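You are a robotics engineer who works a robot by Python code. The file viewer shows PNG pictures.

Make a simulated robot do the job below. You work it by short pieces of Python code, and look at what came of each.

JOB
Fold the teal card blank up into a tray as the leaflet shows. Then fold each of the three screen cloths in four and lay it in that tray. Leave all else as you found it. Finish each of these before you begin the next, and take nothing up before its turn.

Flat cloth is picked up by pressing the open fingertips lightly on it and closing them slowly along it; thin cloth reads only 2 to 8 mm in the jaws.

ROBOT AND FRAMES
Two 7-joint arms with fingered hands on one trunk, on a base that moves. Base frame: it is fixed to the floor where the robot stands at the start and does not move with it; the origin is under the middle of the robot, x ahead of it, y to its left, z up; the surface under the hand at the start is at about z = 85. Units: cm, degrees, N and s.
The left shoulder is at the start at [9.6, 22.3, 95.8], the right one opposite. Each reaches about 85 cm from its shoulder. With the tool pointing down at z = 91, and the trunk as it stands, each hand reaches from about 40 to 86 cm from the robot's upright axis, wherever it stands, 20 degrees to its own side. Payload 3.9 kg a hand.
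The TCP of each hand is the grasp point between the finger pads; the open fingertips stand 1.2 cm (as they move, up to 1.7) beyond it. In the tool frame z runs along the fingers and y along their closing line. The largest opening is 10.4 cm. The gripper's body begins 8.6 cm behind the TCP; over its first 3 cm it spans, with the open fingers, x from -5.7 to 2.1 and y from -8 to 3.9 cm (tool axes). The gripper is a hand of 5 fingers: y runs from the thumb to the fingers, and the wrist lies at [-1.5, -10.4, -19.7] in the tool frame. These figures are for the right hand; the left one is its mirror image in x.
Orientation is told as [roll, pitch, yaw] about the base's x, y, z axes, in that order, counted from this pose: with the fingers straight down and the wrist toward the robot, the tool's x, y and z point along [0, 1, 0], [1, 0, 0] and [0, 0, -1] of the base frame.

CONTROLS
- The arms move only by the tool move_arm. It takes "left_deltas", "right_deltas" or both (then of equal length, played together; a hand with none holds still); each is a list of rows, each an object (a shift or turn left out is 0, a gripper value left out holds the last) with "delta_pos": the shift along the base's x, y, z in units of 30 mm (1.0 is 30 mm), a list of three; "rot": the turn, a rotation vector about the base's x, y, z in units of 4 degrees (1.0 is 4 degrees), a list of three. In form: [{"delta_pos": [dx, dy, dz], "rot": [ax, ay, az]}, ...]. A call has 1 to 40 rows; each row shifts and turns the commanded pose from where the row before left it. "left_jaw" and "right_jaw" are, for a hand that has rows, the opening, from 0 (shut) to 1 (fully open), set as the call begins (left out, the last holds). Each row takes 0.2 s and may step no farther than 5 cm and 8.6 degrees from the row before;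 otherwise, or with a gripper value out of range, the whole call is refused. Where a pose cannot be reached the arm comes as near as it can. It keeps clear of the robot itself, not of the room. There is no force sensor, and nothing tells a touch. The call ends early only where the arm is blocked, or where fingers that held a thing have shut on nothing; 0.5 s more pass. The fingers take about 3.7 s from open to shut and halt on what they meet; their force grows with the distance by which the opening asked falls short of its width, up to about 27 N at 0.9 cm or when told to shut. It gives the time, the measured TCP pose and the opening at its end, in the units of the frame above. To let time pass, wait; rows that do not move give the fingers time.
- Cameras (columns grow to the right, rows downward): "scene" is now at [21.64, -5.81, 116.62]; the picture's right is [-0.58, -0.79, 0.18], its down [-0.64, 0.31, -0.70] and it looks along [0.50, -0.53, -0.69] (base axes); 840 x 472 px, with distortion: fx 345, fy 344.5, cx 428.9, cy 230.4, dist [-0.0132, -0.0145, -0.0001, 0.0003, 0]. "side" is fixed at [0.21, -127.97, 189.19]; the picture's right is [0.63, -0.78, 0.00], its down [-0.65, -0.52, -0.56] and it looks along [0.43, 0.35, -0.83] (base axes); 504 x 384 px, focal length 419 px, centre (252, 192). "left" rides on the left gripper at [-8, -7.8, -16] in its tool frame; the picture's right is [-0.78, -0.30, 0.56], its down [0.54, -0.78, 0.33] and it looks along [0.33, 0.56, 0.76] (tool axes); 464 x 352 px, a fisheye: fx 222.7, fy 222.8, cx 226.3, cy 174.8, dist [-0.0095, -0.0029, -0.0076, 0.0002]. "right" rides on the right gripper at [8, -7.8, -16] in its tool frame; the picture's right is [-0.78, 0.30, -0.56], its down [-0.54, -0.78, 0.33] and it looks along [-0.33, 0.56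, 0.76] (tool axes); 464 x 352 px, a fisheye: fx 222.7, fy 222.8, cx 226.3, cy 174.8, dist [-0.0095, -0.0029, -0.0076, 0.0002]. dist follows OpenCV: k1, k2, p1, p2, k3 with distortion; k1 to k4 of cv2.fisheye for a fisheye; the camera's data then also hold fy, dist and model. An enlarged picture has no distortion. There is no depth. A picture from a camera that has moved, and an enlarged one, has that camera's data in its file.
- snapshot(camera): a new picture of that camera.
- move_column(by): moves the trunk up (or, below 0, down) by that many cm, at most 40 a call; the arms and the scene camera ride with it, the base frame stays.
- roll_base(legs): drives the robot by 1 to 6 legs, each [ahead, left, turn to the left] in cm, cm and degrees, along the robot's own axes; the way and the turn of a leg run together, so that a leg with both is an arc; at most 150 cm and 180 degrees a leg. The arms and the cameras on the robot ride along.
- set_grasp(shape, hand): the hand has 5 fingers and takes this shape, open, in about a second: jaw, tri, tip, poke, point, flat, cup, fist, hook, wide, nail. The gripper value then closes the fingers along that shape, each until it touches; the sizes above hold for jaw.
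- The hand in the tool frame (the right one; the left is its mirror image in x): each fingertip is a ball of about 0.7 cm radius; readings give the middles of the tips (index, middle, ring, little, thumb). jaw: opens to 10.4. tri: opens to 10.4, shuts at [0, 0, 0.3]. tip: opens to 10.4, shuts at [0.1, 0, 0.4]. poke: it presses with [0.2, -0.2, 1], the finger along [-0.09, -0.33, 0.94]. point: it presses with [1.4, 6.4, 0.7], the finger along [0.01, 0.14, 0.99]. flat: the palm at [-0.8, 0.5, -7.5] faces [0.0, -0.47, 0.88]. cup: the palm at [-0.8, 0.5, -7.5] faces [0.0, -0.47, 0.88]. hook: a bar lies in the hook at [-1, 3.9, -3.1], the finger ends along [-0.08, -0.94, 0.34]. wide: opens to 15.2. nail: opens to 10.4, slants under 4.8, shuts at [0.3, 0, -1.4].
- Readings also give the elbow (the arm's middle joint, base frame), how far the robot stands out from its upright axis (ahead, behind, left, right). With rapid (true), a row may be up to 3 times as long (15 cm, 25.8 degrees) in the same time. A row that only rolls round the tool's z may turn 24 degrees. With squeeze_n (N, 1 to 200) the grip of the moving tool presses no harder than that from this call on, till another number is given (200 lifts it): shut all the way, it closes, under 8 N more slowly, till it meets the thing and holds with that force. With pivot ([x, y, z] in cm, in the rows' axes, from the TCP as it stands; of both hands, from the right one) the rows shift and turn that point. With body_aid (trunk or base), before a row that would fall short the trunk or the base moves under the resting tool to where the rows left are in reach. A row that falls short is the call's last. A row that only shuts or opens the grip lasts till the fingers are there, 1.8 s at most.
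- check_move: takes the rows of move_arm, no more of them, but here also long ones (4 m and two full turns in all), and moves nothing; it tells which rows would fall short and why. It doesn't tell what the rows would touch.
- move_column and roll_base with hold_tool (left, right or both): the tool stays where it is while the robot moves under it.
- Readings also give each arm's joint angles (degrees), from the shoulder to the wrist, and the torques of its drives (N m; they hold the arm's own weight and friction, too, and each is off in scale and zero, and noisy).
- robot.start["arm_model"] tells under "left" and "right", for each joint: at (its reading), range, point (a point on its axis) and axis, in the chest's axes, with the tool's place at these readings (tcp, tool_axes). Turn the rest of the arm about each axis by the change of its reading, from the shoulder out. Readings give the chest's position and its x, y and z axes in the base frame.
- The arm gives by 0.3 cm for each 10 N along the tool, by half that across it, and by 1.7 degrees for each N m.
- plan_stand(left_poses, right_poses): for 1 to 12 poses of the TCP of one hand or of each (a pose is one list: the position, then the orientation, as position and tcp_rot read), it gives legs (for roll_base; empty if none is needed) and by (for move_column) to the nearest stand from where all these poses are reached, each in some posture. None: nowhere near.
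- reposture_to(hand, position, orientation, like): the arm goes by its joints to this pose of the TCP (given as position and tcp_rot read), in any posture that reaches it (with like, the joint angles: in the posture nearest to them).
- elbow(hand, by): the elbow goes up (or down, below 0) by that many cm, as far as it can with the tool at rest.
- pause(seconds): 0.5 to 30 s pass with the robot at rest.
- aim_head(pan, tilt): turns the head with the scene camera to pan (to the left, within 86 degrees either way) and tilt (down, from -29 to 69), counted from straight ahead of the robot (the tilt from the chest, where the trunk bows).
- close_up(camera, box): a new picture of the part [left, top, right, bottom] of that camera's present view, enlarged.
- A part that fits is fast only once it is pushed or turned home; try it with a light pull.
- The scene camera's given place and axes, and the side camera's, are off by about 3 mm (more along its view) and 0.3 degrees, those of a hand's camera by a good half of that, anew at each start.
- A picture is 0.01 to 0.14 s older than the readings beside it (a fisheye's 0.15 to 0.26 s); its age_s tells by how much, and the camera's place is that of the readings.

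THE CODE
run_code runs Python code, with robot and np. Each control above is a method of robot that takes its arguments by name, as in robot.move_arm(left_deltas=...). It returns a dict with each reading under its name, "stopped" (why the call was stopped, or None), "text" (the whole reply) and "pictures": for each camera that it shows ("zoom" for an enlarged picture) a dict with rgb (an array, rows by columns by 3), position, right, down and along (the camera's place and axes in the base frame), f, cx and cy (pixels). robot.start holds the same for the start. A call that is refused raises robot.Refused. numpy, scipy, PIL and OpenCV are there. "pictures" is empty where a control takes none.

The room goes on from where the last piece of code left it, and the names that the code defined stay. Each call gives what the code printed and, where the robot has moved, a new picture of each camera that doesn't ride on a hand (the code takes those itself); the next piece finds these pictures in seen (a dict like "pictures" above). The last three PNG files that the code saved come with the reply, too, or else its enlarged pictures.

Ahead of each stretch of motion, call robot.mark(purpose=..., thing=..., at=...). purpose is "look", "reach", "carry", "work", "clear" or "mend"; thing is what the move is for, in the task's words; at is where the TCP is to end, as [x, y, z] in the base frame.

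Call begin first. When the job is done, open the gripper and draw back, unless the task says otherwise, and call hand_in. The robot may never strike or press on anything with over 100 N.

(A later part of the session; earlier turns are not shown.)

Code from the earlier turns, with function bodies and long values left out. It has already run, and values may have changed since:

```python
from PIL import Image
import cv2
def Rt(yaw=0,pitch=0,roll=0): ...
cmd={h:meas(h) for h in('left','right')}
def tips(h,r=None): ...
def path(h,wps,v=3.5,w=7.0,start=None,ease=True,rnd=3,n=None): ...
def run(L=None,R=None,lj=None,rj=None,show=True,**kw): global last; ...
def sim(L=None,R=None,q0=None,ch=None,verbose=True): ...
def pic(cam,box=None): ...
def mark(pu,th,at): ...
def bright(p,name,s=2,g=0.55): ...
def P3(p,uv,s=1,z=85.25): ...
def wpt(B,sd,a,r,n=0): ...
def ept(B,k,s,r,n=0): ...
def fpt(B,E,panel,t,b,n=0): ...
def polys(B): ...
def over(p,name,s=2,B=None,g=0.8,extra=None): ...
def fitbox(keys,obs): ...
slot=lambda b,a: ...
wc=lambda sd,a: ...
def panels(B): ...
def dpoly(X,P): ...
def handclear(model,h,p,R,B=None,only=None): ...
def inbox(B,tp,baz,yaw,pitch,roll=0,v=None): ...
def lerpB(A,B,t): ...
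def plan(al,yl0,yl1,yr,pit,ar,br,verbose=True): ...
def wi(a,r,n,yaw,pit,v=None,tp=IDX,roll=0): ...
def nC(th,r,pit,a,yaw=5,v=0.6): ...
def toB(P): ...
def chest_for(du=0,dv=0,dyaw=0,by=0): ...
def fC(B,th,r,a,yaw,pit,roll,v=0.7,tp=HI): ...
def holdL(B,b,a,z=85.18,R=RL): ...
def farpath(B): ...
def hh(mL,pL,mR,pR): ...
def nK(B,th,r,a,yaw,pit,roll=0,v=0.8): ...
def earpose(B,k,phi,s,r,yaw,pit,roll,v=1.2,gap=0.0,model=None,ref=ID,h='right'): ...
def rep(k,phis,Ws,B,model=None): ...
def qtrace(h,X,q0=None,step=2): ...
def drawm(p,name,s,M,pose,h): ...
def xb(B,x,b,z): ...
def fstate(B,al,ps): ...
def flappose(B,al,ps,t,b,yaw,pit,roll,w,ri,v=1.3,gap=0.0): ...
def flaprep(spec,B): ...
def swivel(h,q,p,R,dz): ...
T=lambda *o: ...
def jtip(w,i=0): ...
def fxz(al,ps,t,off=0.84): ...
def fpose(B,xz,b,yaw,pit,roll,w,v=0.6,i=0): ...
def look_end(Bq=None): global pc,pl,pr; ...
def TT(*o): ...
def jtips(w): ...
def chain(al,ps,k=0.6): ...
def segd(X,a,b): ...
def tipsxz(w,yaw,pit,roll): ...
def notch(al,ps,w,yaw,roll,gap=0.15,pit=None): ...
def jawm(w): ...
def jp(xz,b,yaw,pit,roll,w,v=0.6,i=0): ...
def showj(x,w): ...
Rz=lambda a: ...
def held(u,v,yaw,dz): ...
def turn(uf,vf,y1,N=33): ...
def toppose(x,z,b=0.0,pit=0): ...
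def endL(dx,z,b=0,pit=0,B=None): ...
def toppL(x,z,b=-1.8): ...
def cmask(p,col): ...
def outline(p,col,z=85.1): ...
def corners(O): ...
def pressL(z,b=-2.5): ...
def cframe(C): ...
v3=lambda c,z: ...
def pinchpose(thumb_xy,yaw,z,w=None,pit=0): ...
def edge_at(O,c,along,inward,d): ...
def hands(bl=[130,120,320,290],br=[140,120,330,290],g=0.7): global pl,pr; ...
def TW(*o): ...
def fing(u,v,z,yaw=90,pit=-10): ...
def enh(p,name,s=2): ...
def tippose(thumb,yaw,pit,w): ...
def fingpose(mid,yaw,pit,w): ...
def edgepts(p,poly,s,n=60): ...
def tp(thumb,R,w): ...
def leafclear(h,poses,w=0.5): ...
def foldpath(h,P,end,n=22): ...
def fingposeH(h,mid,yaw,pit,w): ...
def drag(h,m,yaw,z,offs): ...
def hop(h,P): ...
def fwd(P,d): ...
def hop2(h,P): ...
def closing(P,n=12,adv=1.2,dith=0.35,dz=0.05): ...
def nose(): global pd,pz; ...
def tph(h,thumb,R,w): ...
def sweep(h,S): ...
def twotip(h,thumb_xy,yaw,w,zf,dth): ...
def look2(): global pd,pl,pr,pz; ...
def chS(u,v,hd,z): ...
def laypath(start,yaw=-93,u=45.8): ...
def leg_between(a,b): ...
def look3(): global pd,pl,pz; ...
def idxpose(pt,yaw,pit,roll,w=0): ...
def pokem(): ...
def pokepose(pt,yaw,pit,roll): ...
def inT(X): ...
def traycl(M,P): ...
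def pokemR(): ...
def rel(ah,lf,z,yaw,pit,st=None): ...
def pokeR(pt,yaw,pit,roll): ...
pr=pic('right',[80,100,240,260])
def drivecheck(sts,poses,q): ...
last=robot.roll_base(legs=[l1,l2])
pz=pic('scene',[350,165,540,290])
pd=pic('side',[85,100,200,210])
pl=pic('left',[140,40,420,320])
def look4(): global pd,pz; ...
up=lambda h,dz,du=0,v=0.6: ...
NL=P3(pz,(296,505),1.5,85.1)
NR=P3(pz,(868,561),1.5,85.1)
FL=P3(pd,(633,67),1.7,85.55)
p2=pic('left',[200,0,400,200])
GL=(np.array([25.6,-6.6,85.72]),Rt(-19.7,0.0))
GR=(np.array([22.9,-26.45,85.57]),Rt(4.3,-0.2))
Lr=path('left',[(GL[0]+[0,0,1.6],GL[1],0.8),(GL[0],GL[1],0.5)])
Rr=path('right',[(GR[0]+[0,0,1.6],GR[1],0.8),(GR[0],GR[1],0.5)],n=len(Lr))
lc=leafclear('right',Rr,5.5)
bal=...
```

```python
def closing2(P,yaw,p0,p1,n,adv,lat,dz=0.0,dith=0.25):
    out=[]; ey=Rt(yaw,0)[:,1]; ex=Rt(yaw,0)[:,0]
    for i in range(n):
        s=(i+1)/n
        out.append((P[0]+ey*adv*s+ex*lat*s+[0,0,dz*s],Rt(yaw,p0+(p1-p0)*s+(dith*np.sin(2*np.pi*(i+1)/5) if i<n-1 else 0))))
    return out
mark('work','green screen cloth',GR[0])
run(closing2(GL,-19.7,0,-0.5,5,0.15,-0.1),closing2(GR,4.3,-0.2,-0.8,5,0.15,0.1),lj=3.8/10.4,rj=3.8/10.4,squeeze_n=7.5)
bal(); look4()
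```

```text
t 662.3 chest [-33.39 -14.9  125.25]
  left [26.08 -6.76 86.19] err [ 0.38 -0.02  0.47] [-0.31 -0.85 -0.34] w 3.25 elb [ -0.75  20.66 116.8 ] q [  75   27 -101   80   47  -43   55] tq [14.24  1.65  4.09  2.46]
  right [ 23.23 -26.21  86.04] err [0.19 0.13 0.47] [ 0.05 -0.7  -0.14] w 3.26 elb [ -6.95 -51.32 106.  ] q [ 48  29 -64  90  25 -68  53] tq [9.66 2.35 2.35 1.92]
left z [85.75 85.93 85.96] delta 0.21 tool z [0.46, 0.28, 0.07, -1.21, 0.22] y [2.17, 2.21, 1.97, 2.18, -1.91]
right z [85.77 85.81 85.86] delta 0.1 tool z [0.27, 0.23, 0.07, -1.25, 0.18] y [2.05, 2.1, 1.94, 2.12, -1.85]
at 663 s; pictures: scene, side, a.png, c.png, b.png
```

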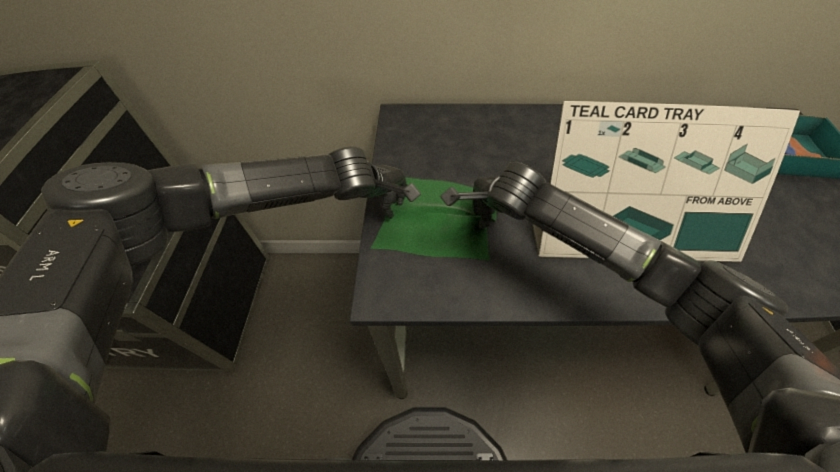

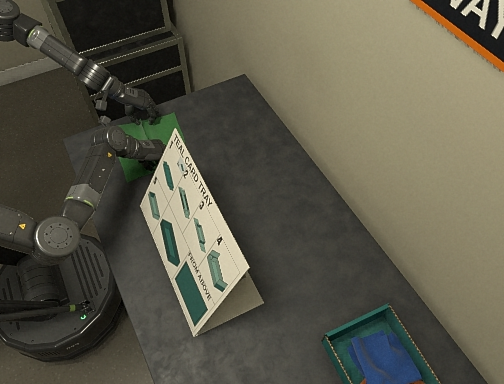

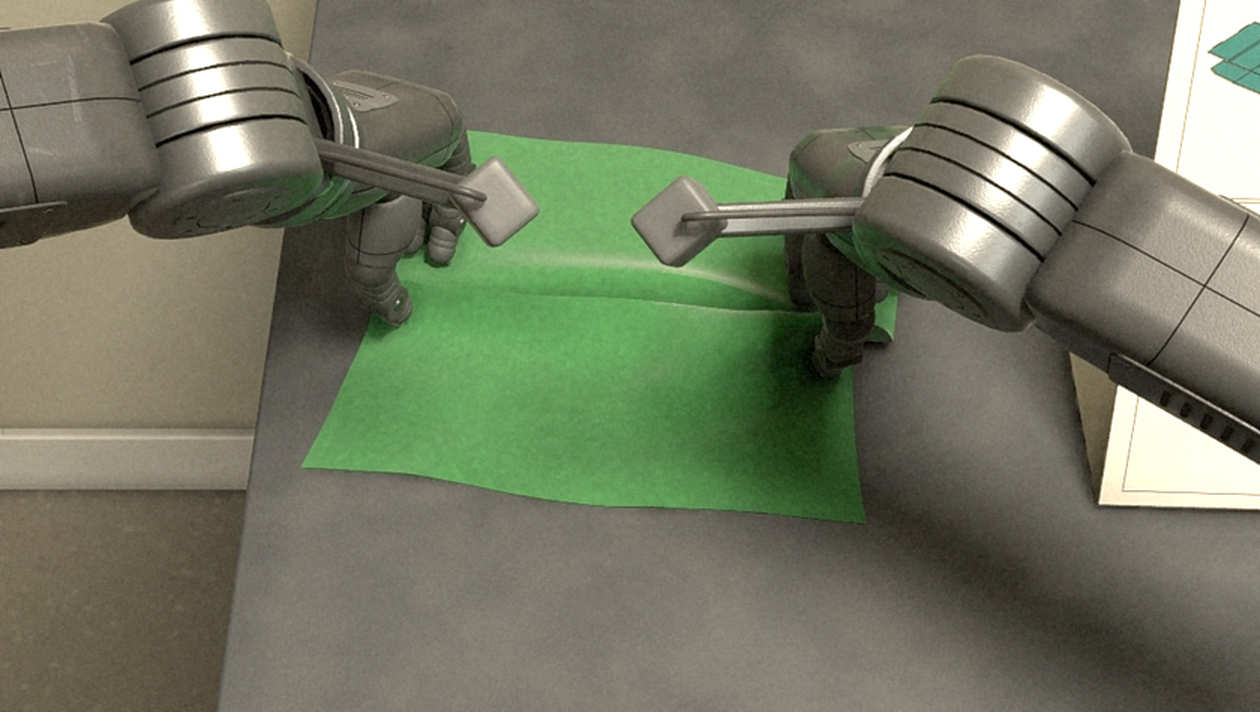

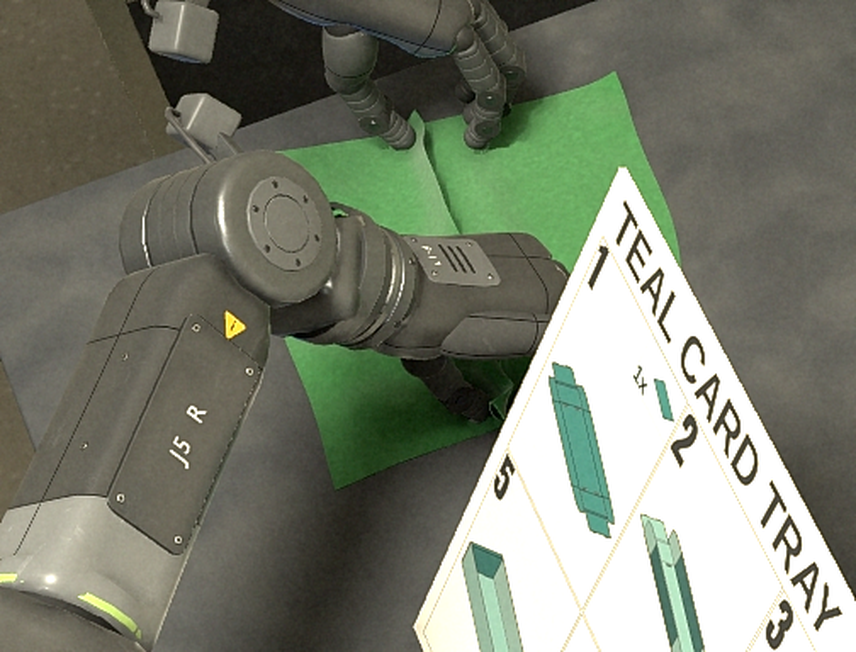

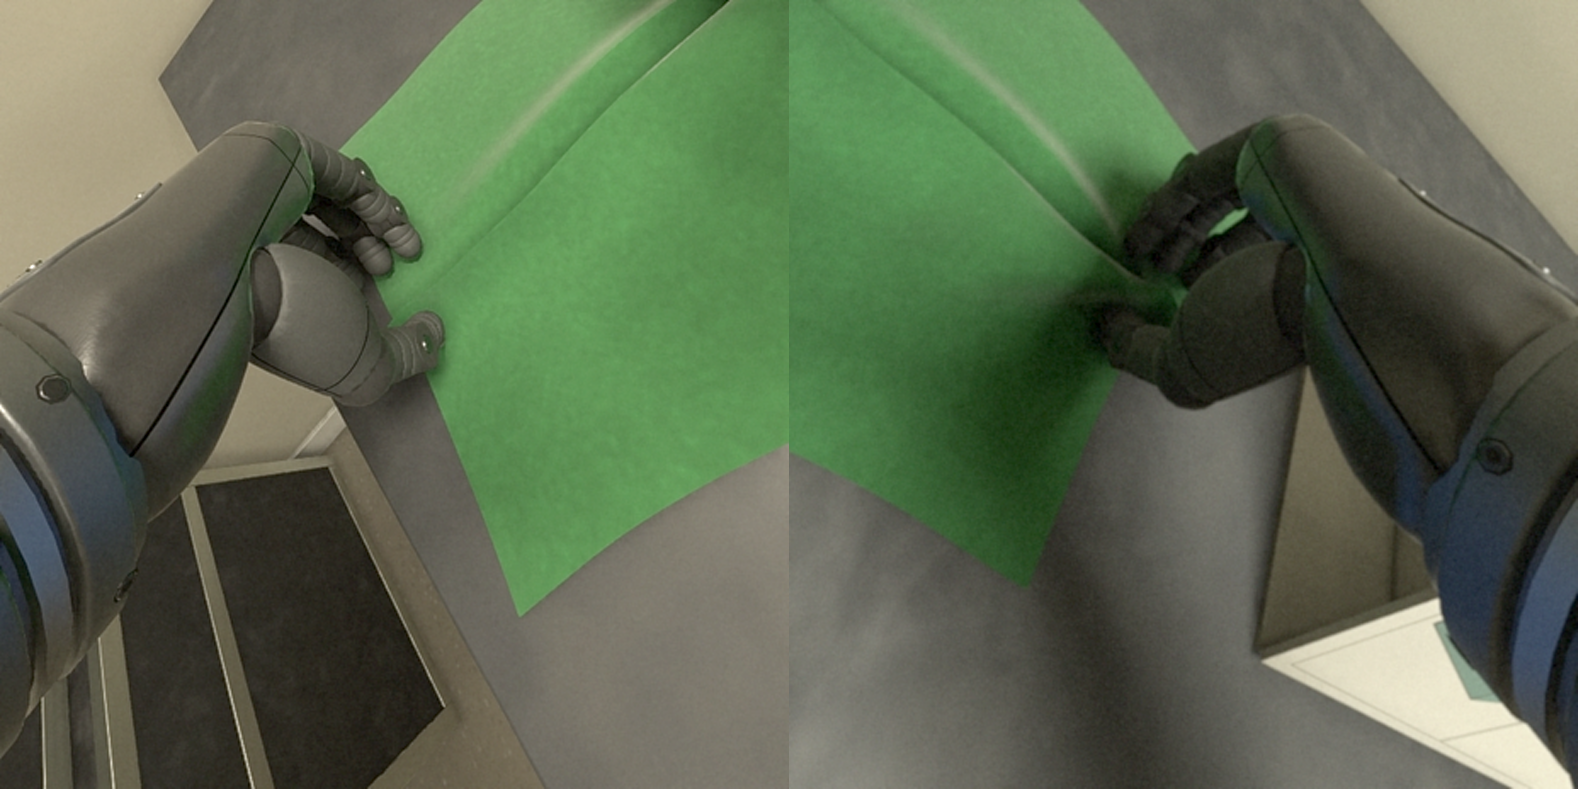

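```python
run(closing2(cmd['left'],-19.7,-0.5,-0.5,9,0.2,-0.15),closing2(cmd['right'],4.3,-0.8,-0.9,9,0.2,0.15),lj=0.0,rj=0.0,squeeze_n=7.5)
bal(); look4()
p2=pic('left',[230,20,400,190]); p3=pic('right',[60,20,230,190])
ims=[cv2.resize((np.clip(np.asarray(p['rgb'])/255*1.6,0,1)**0.6*255).astype(np.uint8),None,fx=1.6,fy=1.6,interpolation=cv2.INTER_CUBIC) for p in (p2,p3)]
Image.fromarray(np.hstack(ims)).save('c.png')
```

```text
t 664.9 chest [-33.43 -14.89 125.25]
  left [26.09 -6.93 86.15] err [0.24 0.03 0.43] [-0.17 -0.47 -0.34] w 0.99 elb [ -0.63  20.38 116.8 ] q [  75   26 -101   79   48  -43   54] tq [16.63  0.49  4.81  2.01]
  right [ 23.41 -26.06  86.03] err [0.18 0.11 0.46] [-0.06 -0.61 -0.14] w 1.04 elb [ -6.81 -51.15 106.  ] q [ 48  28 -64  90  25 -68  53] tq [10.09  1.33  2.48  1.88]
left z [85.82 85.91 85.99] delta 0.17 tool z [0.33, 0.24, 0.09, -1.21, 0.16] y [0.87, 0.82, 0.61, 0.89, -0.82]
right z [85.76 85.73 85.91] delta 0.19 tool z [0.26, 0.3, 0.05, -1.14, 0.12] y [0.75, 0.91, 0.59, 0.83, -0.79]
at 665 s; pictures: scene, side, a.png, b.png, c.png
```

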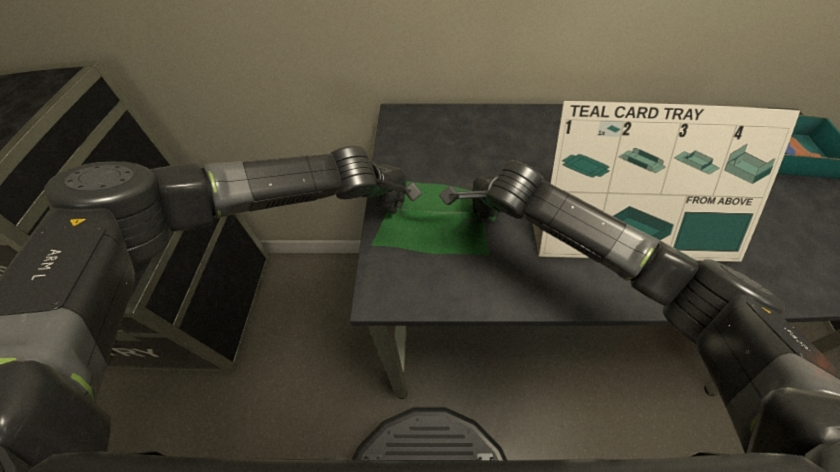

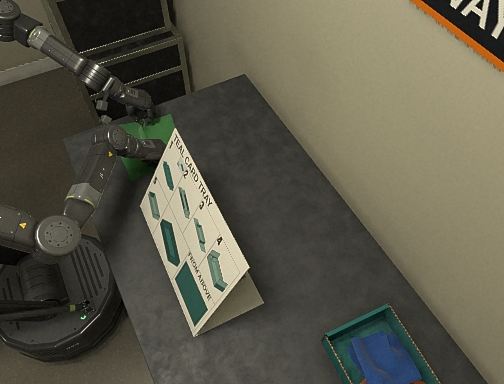

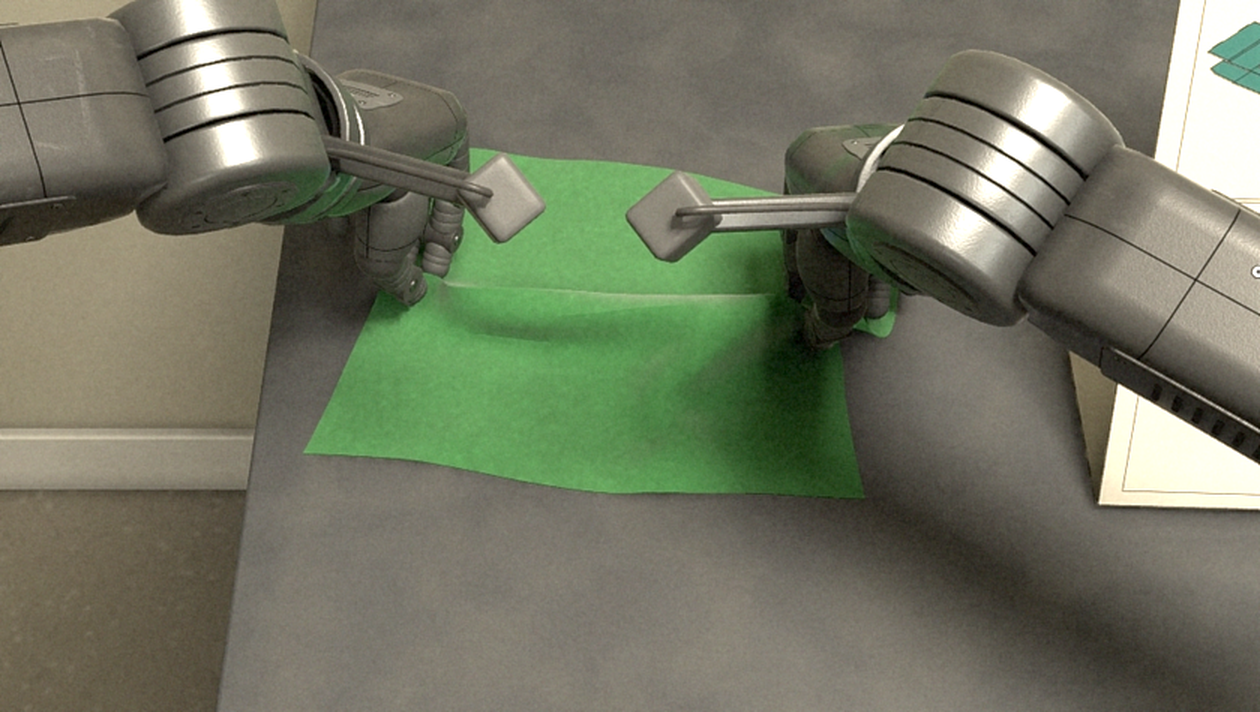

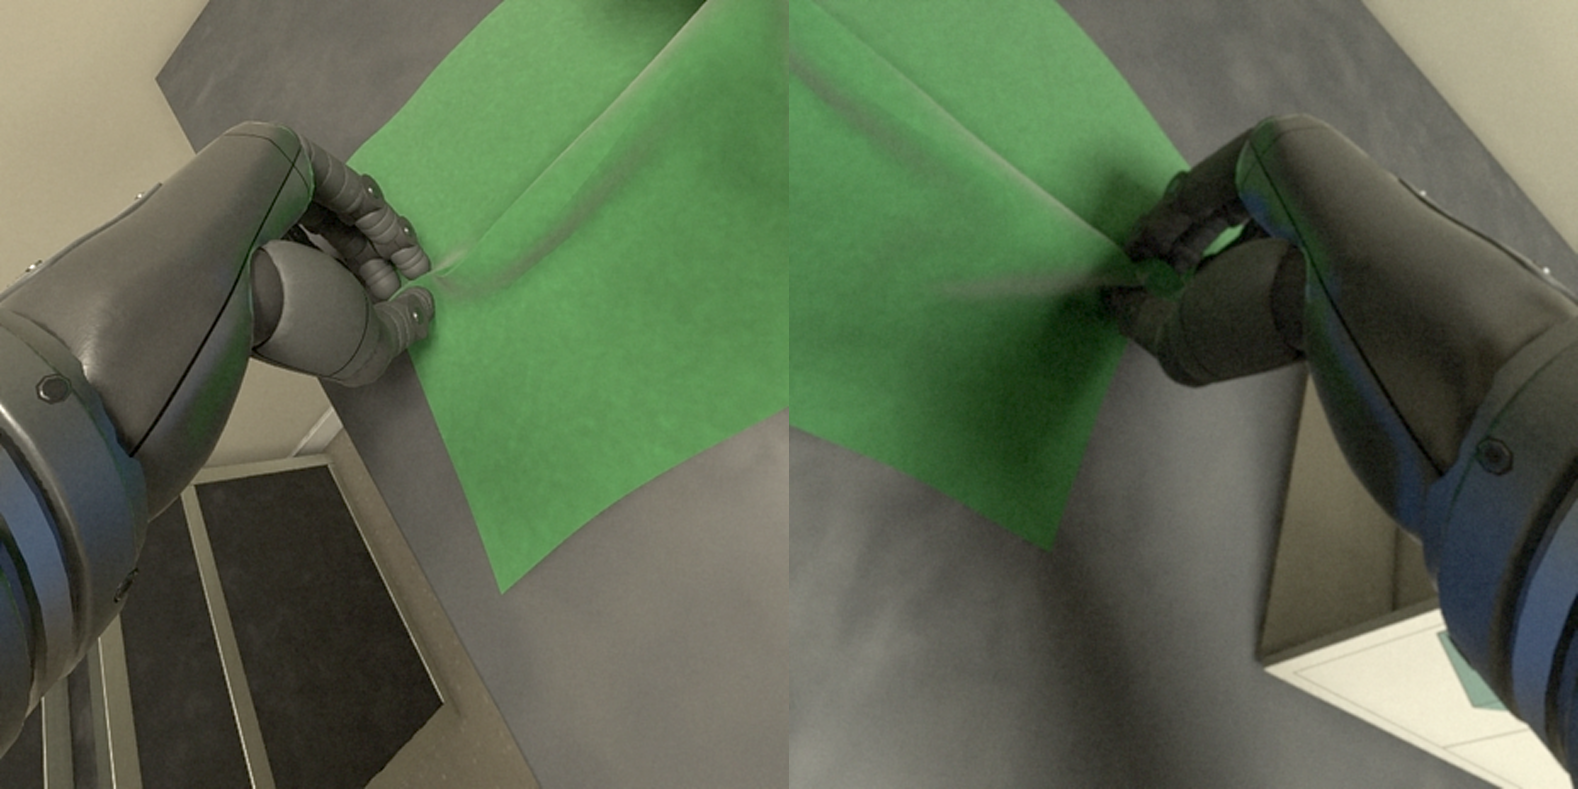

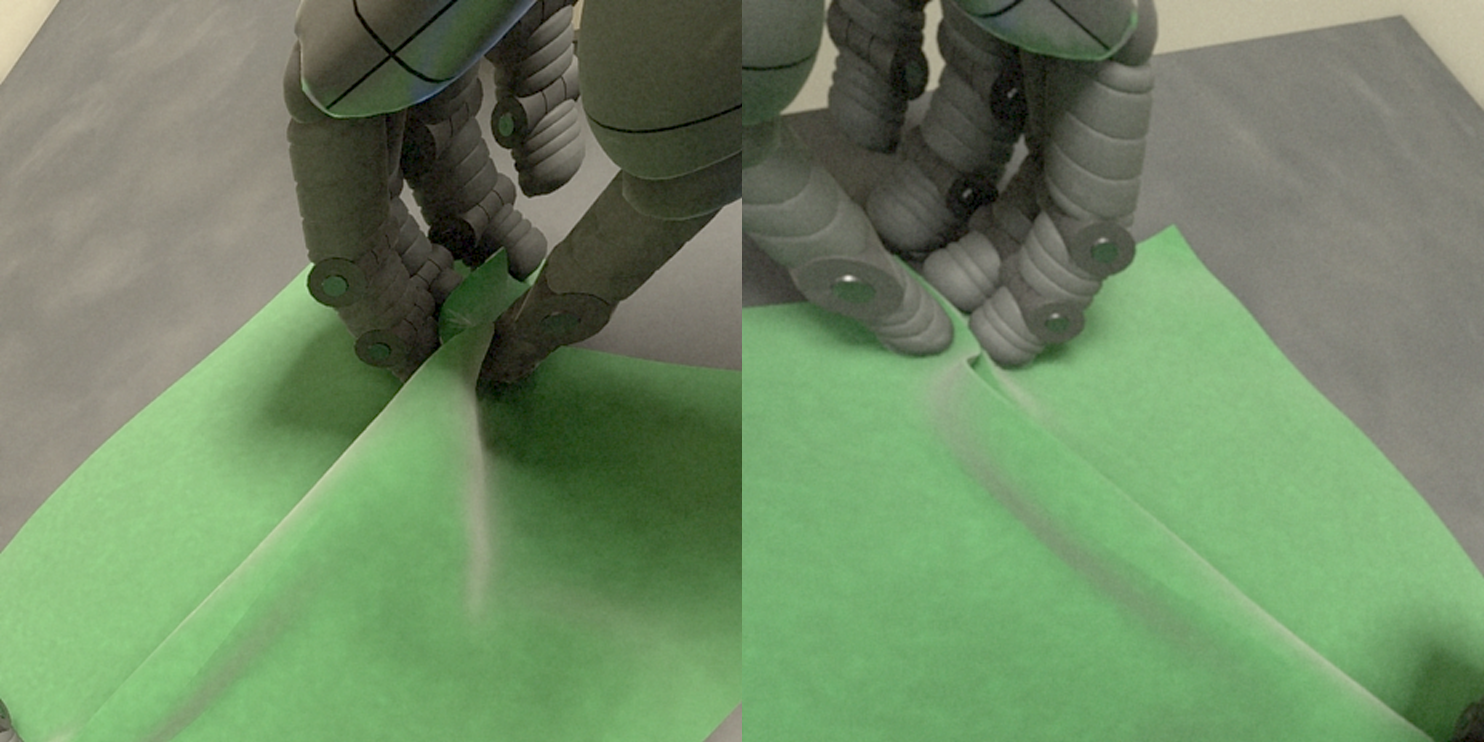

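```python
def hold(h,n): return [cmd[h]]*n
run(hold('left',4),hold('right',4),lj=0.0,rj=0.0,squeeze_n=16,show=False)
bal()
run(up('left',2.6,0,0.4),up('right',2.6,0,0.4))
bal(); look4()
p2=pic('left',[230,20,400,190]); p3=pic('right',[60,20,230,190])
ims=[cv2.resize((np.clip(np.asarray(p['rgb'])/255*1.6,0,1)**0.6*255).astype(np.uint8),None,fx=1.6,fy=1.6,interpolation=cv2.INTER_CUBIC) for p in (p2,p3)]
Image.fromarray(np.hstack(ims)).save('c.png')
```

```text
left z [85.83 85.96 86.15] delta 0.32 tool z [0.4, 0.27, 0.07, -1.24, 0.08] y [0.86, 0.52, 0.29, 0.48, -0.63]
right z [85.83 85.67 86.05] delta 0.38 tool z [0.26, 0.42, 0.09, -1.18, 0.04] y [0.75, 0.73, 0.36, 0.54, -0.75]
t 668.3 chest [-33.25 -14.9  125.25]
  left [25.96 -6.88 88.25] err [ 0.11  0.07 -0.07] [ 0.06 -0.13 -0.34] w 0.14 elb [ -0.68  21.01 117.9 ] q [  77   28 -100   82   49  -46   54] tq [22.19  1.    9.04  1.98]
  right [ 23.25 -26.05  88.13] err [ 0.02  0.12 -0.04] [-0.1  -0.01 -0.14] w 0.27 elb [ -6.47 -51.44 106.7 ] q [ 49  29 -63  92  27 -72  52] tq [15.22  1.87  5.61  3.52]
left z [87.85 87.97 88.13] delta 0.28 tool z [0.39, 0.28, 0.1, -1.13, 0.12] y [0.67, 0.4, 0.11, 0.38, -0.63]
right z [87.64 87.7  87.92] delta 0.28 tool z [0.48, 0.42, 0.11, -1.24, 0.22] y [0.79, 0.73, 0.09, 0.47, -0.65]
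at 668 s; pictures: scene, side, a.png, b.png, c.png
```

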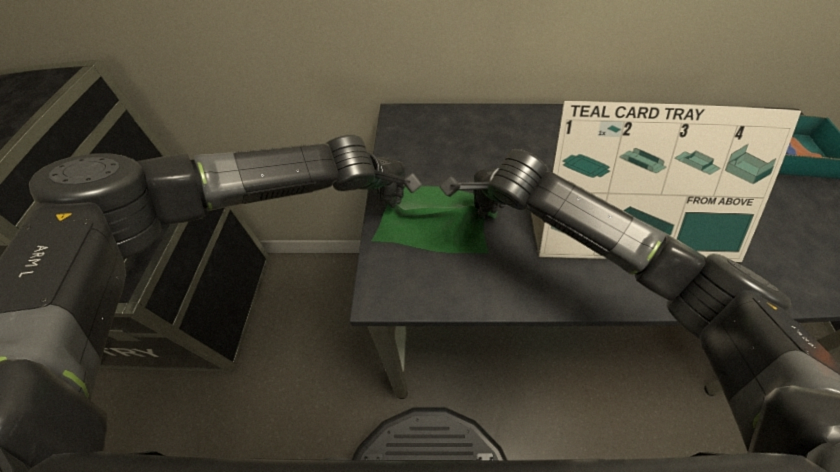

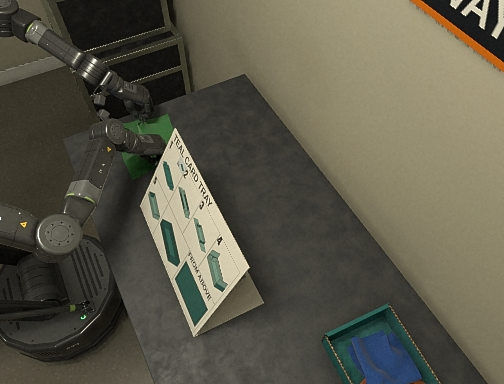

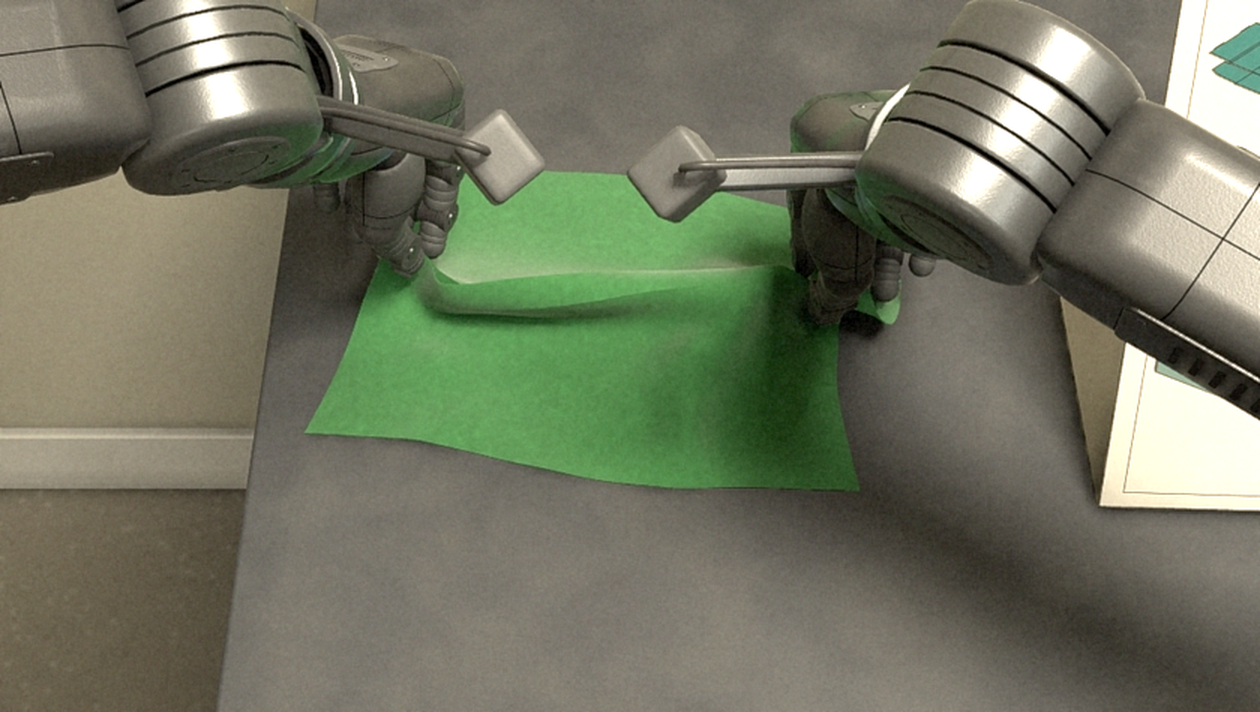

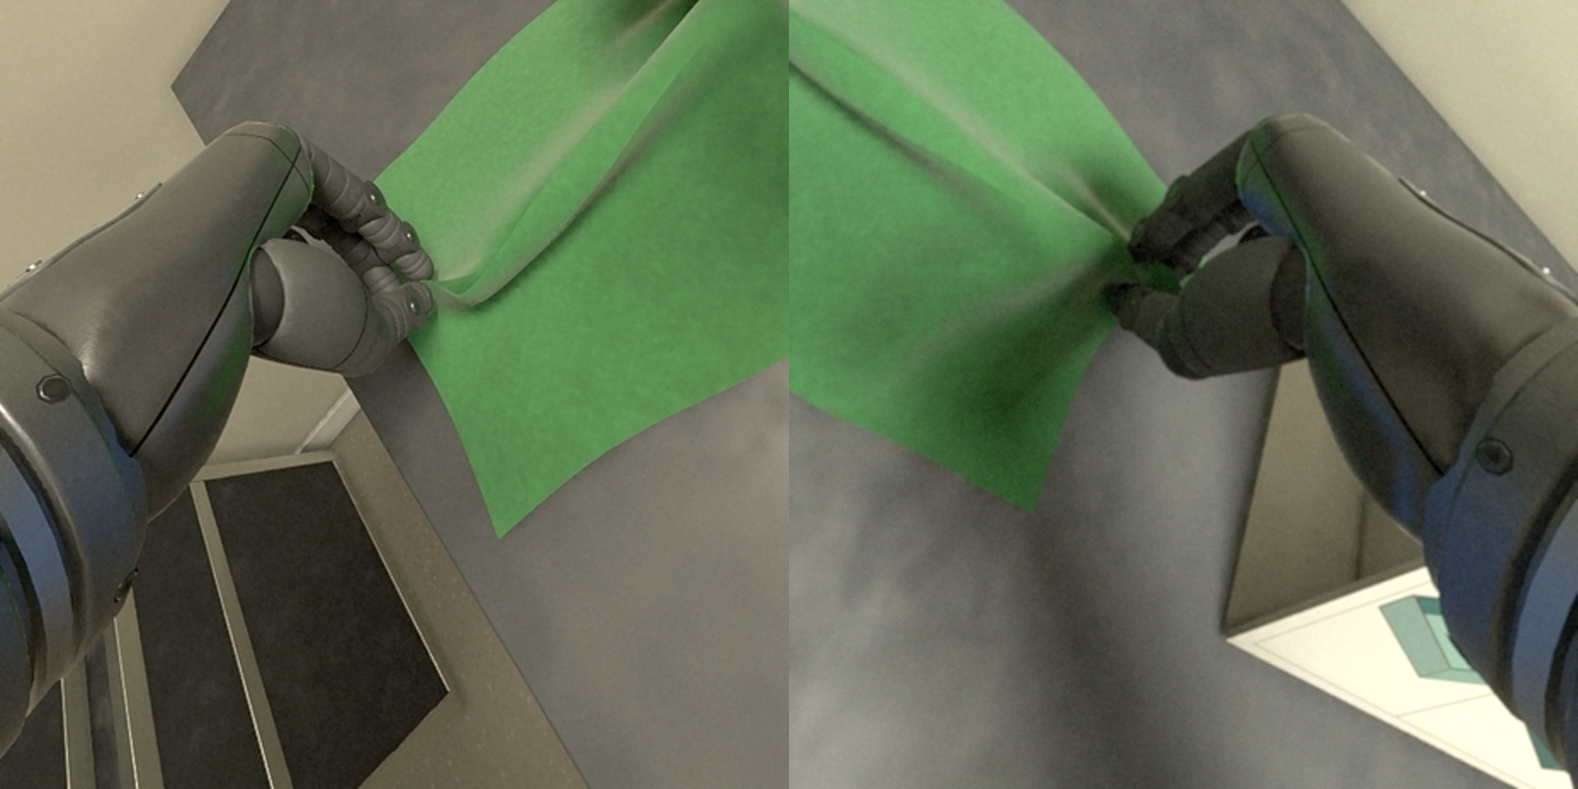

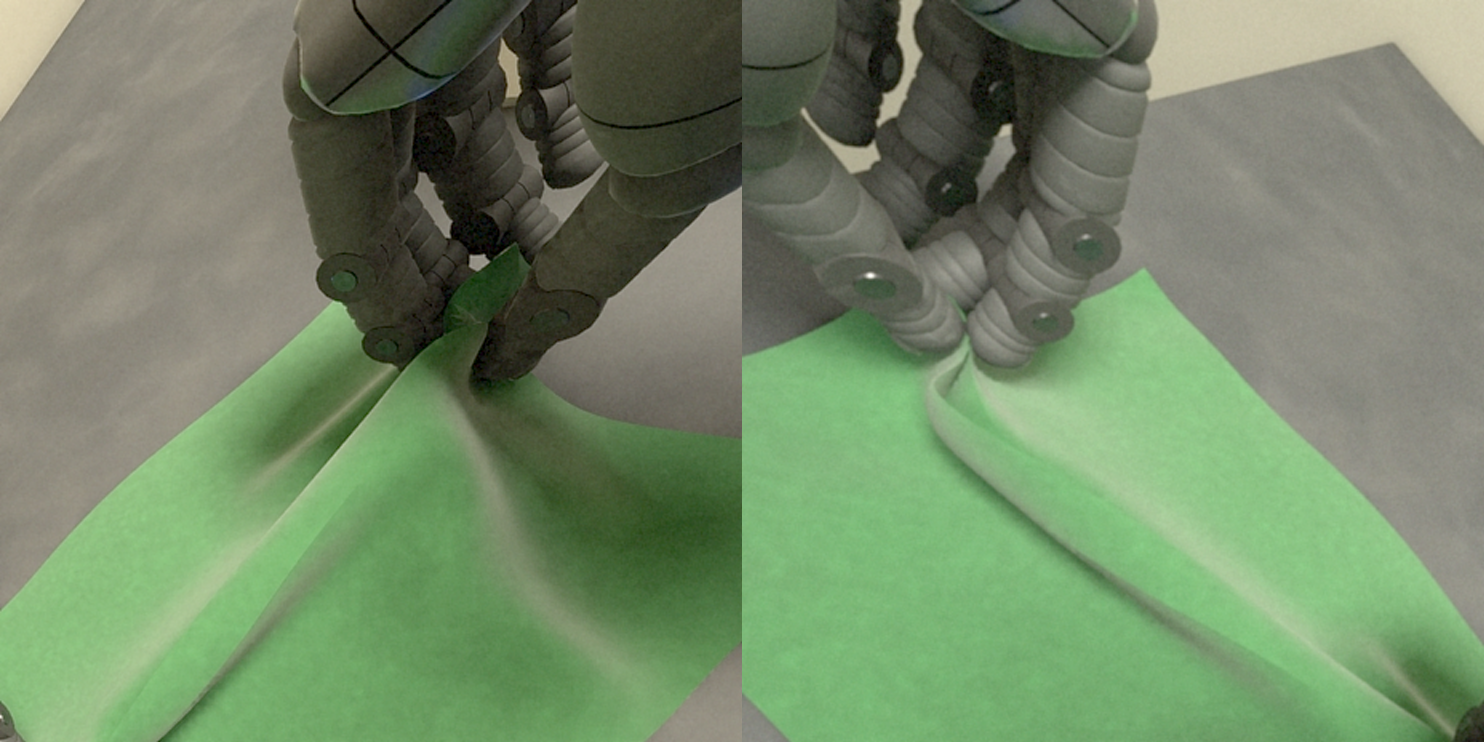

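```python
YL,YR=-19.7,4.3; eD=np.array([np.cos(np.radians(-7.7)),np.sin(np.radians(-7.7)),0]); eS=np.array([-eD[1],eD[0],0])
pL0=cmd['left'][0].copy(); pR0=cmd['right'][0].copy(); pL0[2]=pR0[2]=0
def both(wps,**kw):
    L=path('left',[(pL0+eD*a+eS*(s+sp)+[0,0,z+0.1],Rt(YL,pit),v) for a,s,sp,z,pit,v in wps],**kw)
    R=path('right',[(pR0+eD*a+eS*(s-sp)+[0,0,z],Rt(YR,pit),v) for a,s,sp,z,pit,v in wps],n=len(L),**kw)
    return L,R
Lr,Rr=both([(0.3,0.3,0.15,92,0,1.2),(0.8,0.8,0.3,98,0,1.5)])
q=sim(Lr,Rr); lc=leafclear('right',Rr,0.3); print(lc)
c=dict(cmd); cmd['left']=Lr[-1]; cmd['right']=Rr[-1]
L2,R2=both([(-2.5,0.8,0.3,95,8,1.3),(-7.5,0.8,0.3,91.5,22,1.3),(-13,0.8,0.3,88.2,38,1.3)]); sim(L2,R2,q0=q); cmd.update(c)
if lc[0]>2:
    mark('work','green screen cloth',R2[-1][0])
    run(Lr,Rr)
    pz=pic('scene',[330,110,530,260]); bright(pz,'a.png',1.5,0.8)
    pd=pic('side',[85,80,200,190]); bright(pd,'c.png',1.7,0.9)
    hands([150,100,400,350],[60,100,310,350])
```

```text
10 rows {'left -ikerr': (-0.0, 9, ''), 'left elbowbend': (82.5, 0, ''), 'left limit': (46.6, 0, 3), 'left leaflet': (23.1, 0, 'cam'), 'left wall': (38.3, 9, 'palm'), 'left table': (10.5, 0, 'palm'), 'right -ikerr': (-0.0, 9, ''), 'right elbowbend': (92.4, 0, ''), 'right limit': (33.1, 9, 6), 'right leaflet': (4.8, 4, 'palm'), 'right wall': (41.9, 9, 'palm'), 'right table': (10.3, 0, 'palm'), 'arms': (0.7, 0, ('cam', 'cam'))}
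   left end q [ 86  31 -97  88  60 -53  49] elbow [ -0.45  22.88 122.9 ]
   right end q [ 58  30 -59  97  34 -82  50] elbow [ -3.92 -51.58 110.46]
(4.8, 0, 'palm')
16 rows {'left -ikerr': (-0.0, 15, ''), 'left elbowbend': (89.0, 0, ''), 'left limit': (27.5, 12, 4), 'left leaflet': (25.8, 0, 'cam'), 'left wall': (38.7, 0, 'palm'), 'left table': (6.7, 15, 'palm'), 'right -ikerr': (-0.0, 15, ''), 'right elbowbend': (98.6, 0, ''), 'right limit': (23.6, 11, 4), 'right leaflet': (5.1, 0, 'palm'), 'right wall': (42.3, 0, 'palm'), 'right table': (6.6, 15, 'palm'), 'arms': (1.4, 0, ('cam', 'cam'))}
   left end q [ 44  49 -93 116 -41 -54 102] elbow [-13.84  31.15 108.44]
   right end q [ 22  38 -75 119 -44 -70  88] elbow [-18.79 -55.73 100.53]
t 670.8 chest [-33.23 -14.87 125.33]
  left [26.89 -5.83 97.98] err [ 0.11  0.14 -0.12] [ 0.15 -0.16 -0.34] w 0.14 elb [ -0.71  22.85 123.3 ] q [ 86  31 -98  88  60 -52  48] tq [22.41  1.38  9.1   1.05]
  right [ 24.08 -25.64  97.94] err [-0.01  0.15 -0.06] [-0.04  0.5  -0.04] w 0.27 elb [ -3.79 -51.61 110.7 ] q [ 58  29 -59  97  35 -82  51] tq [15.8   1.48  5.58  2.68]
at 671 s; pictures: scene, side, a.png, c.png, b.png
```

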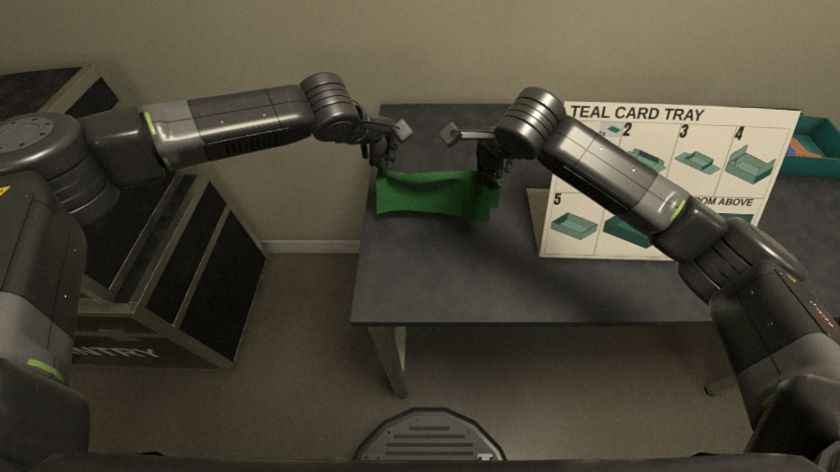

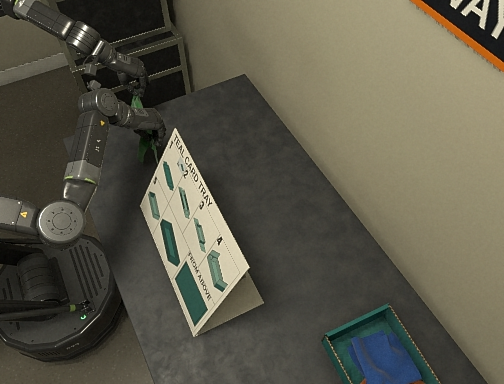

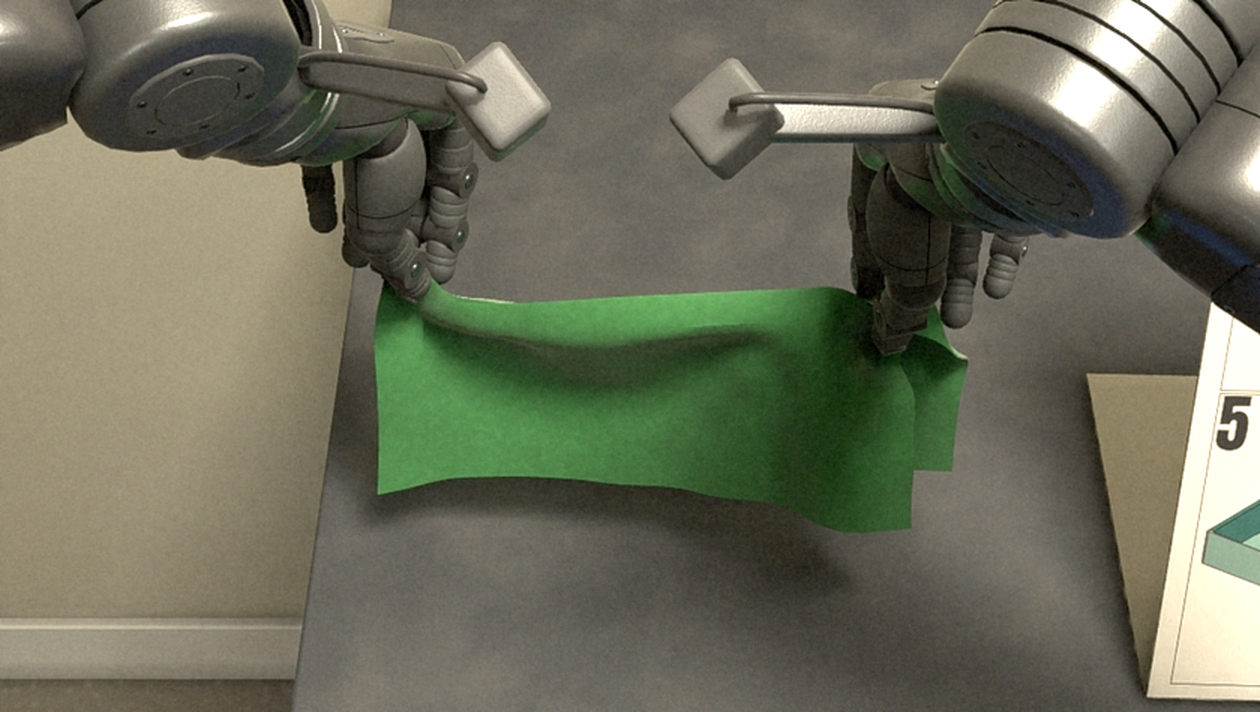

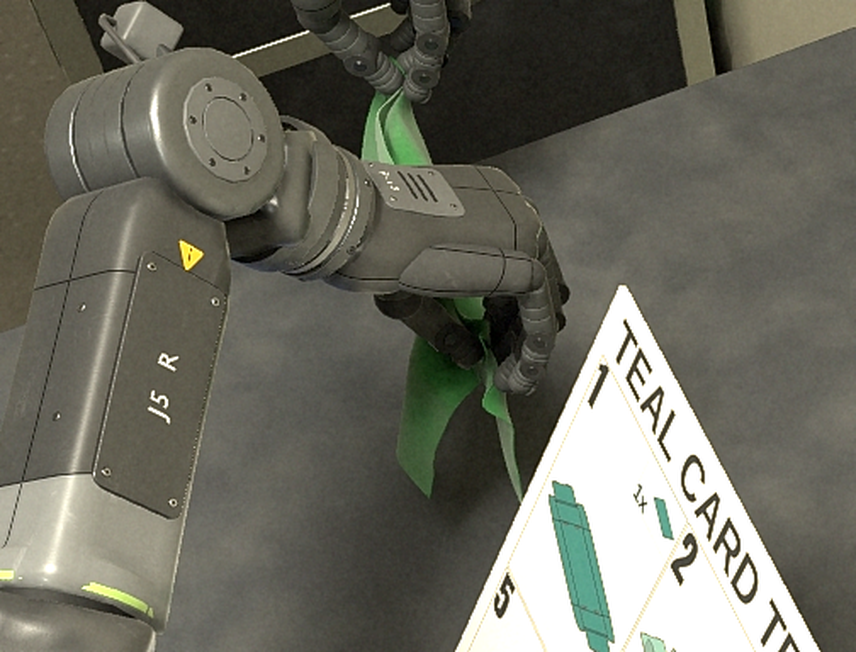

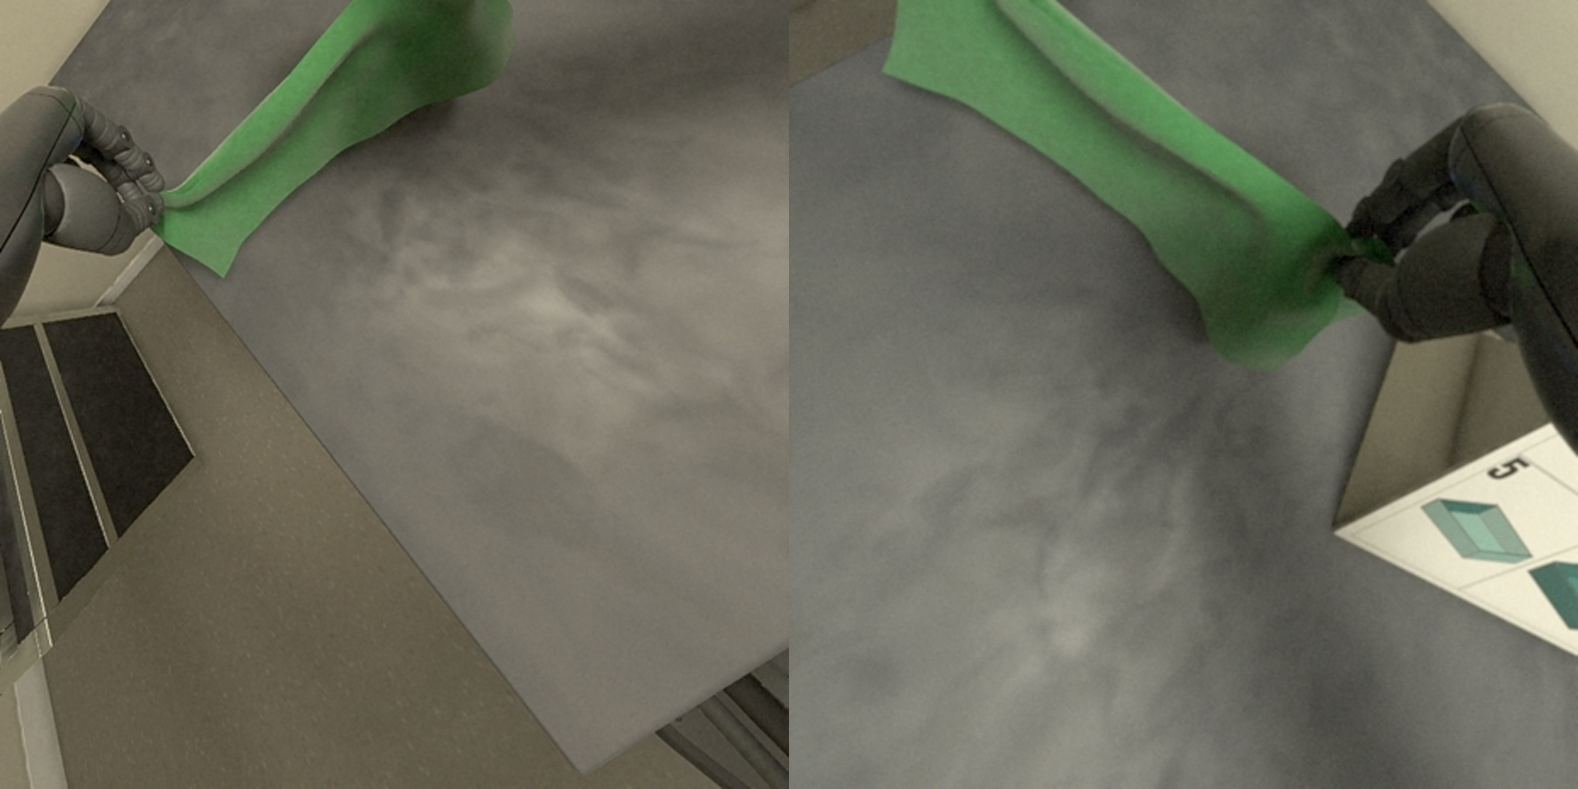

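```python
print('NR',TW((pz,(911,528),1.5),(pd,(430,498),1.7)))
print('FR',TW((pz,(952,470),1.5),(pd,(521,500),1.7)))
print('NL',TW((pz,(379,494),1.5),(pl,(223,277),1.7),(pr,(882-789,71),1.7)))
print('bulge',TW((pz,(845,531),1.5),(pd,(399,462),1.7)))
print('mid',TW((pz,(680,489),1.5),(pr,(1135-789,222),1.7)))
```

```text
NR (array([ 19.19, -26.89,  90.27]), array([0.1, 0.1]))
FR (array([ 23.06, -29.04,  89.85]), array([0.34, 0.34]))
NL (array([22.64, -3.36, 88.2 ]), array([0.07, 0.14, 0.12]))
bulge (array([ 18.68, -24.04,  90.53]), array([0.04, 0.04]))
mid (array([ 22.44, -16.67,  88.91]), array([0.41, 0.41]))
at 671 s; pictures: none, as the robot has not moved
```

```python
Lr,Rr=both([(1.5,0.8,0.3,96.2,42,1.2)],w=6.5)
q=sim(Lr,Rr); lc=leafclear('right',Rr,0.3); print(lc)
c=dict(cmd); cmd['left']=Lr[-1]; cmd['right']=Rr[-1]
L2,R2=both([(-2.5,0.8,0.3,93,42,1.3),(-7.5,0.8,0.3,90.3,42,1.3),(-12,0.8,0.3,88.2,42,1.3)]); sim(L2,R2,q0=q); cmd.update(c)
def look5():
    global pz,pd
    pz=pic('scene',[330,130,530,290]); bright(pz,'a.png',1.5,0.8)
    pd=pic('side',[85,90,200,200]); bright(pd,'c.png',1.7,0.9)
    hands([150,30,400,280],[60,30,310,280])
if lc[0]>2:
    run(Lr,Rr); look5()
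```

```text
9 rows {'left -ikerr': (-0.0, 8, ''), 'left elbowbend': (89.2, 0, ''), 'left limit': (42.9, 5, 4), 'left leaflet': (25.9, 0, 'cam'), 'left wall': (38.6, 0, 'palm'), 'left table': (13.5, 8, 'wrist'), 'right -ikerr': (-0.0, 8, ''), 'right elbowbend': (98.9, 0, ''), 'right limit': (34.6, 0, 6), 'right leaflet': (5.1, 1, 'palm'), 'right wall': (42.2, 0, 'palm'), 'right table': (13.4, 8, 'wrist'), 'arms': (1.5, 0, ('cam', 'cam'))}
   left end q [ 56  40 -83 100 -24 -40  94] elbow [ -7.68  27.34 110.53]
   right end q [ 36  36 -63 108 -27 -58  79] elbow [-12.21 -54.56 103.59]
(5.1, 2, 'litP')
15 rows {'left -ikerr': (-0.0, 14, ''), 'left elbowbend': (100.4, 0, ''), 'left limit': (31.2, 14, 4), 'left leaflet': (28.8, 0, 'cam'), 'left wall': (43.9, 0, 'palm'), 'left table': (5.5, 14, 'wrist'), 'right -ikerr': (-0.0, 14, ''), 'right elbowbend': (108.1, 0, ''), 'right limit': (28.1, 14, 4), 'right leaflet': (5.6, 0, 'palm'), 'right wall': (47.8, 0, 'palm'), 'right table': (5.9, 14, 'flange'), 'arms': (5.1, 0, ('cam', 'cam'))}
   left end q [ 36  48 -85 113 -49 -50 103] elbow [-15.64  30.67 106.37]
   right end q [ 17  37 -70 116 -51 -66  89] elbow [-20.47 -55.11  99.53]
t 674.1 chest [-33.34 -14.87 125.29]
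  left [27.58 -5.92 96.11] err [ 0.1   0.15 -0.19] [-0.04  0.12 -0.21] w 0.14 elb [ -8.14  27.29 110.3 ] q [ 55  40 -82 100 -24 -39  93] tq [18.33  1.56  8.97  4.52]
  right [ 24.83 -25.84  96.12] err [ 0.05  0.04 -0.08] [ 0.13  0.21 -0.01] w 0.27 elb [-12.18 -54.62 103.5 ] q [ 36  35 -63 108 -27 -58  79] tq [11.71  2.75  5.27  4.46]
at 674 s; pictures: scene, side, a.png, c.png, b.png
```

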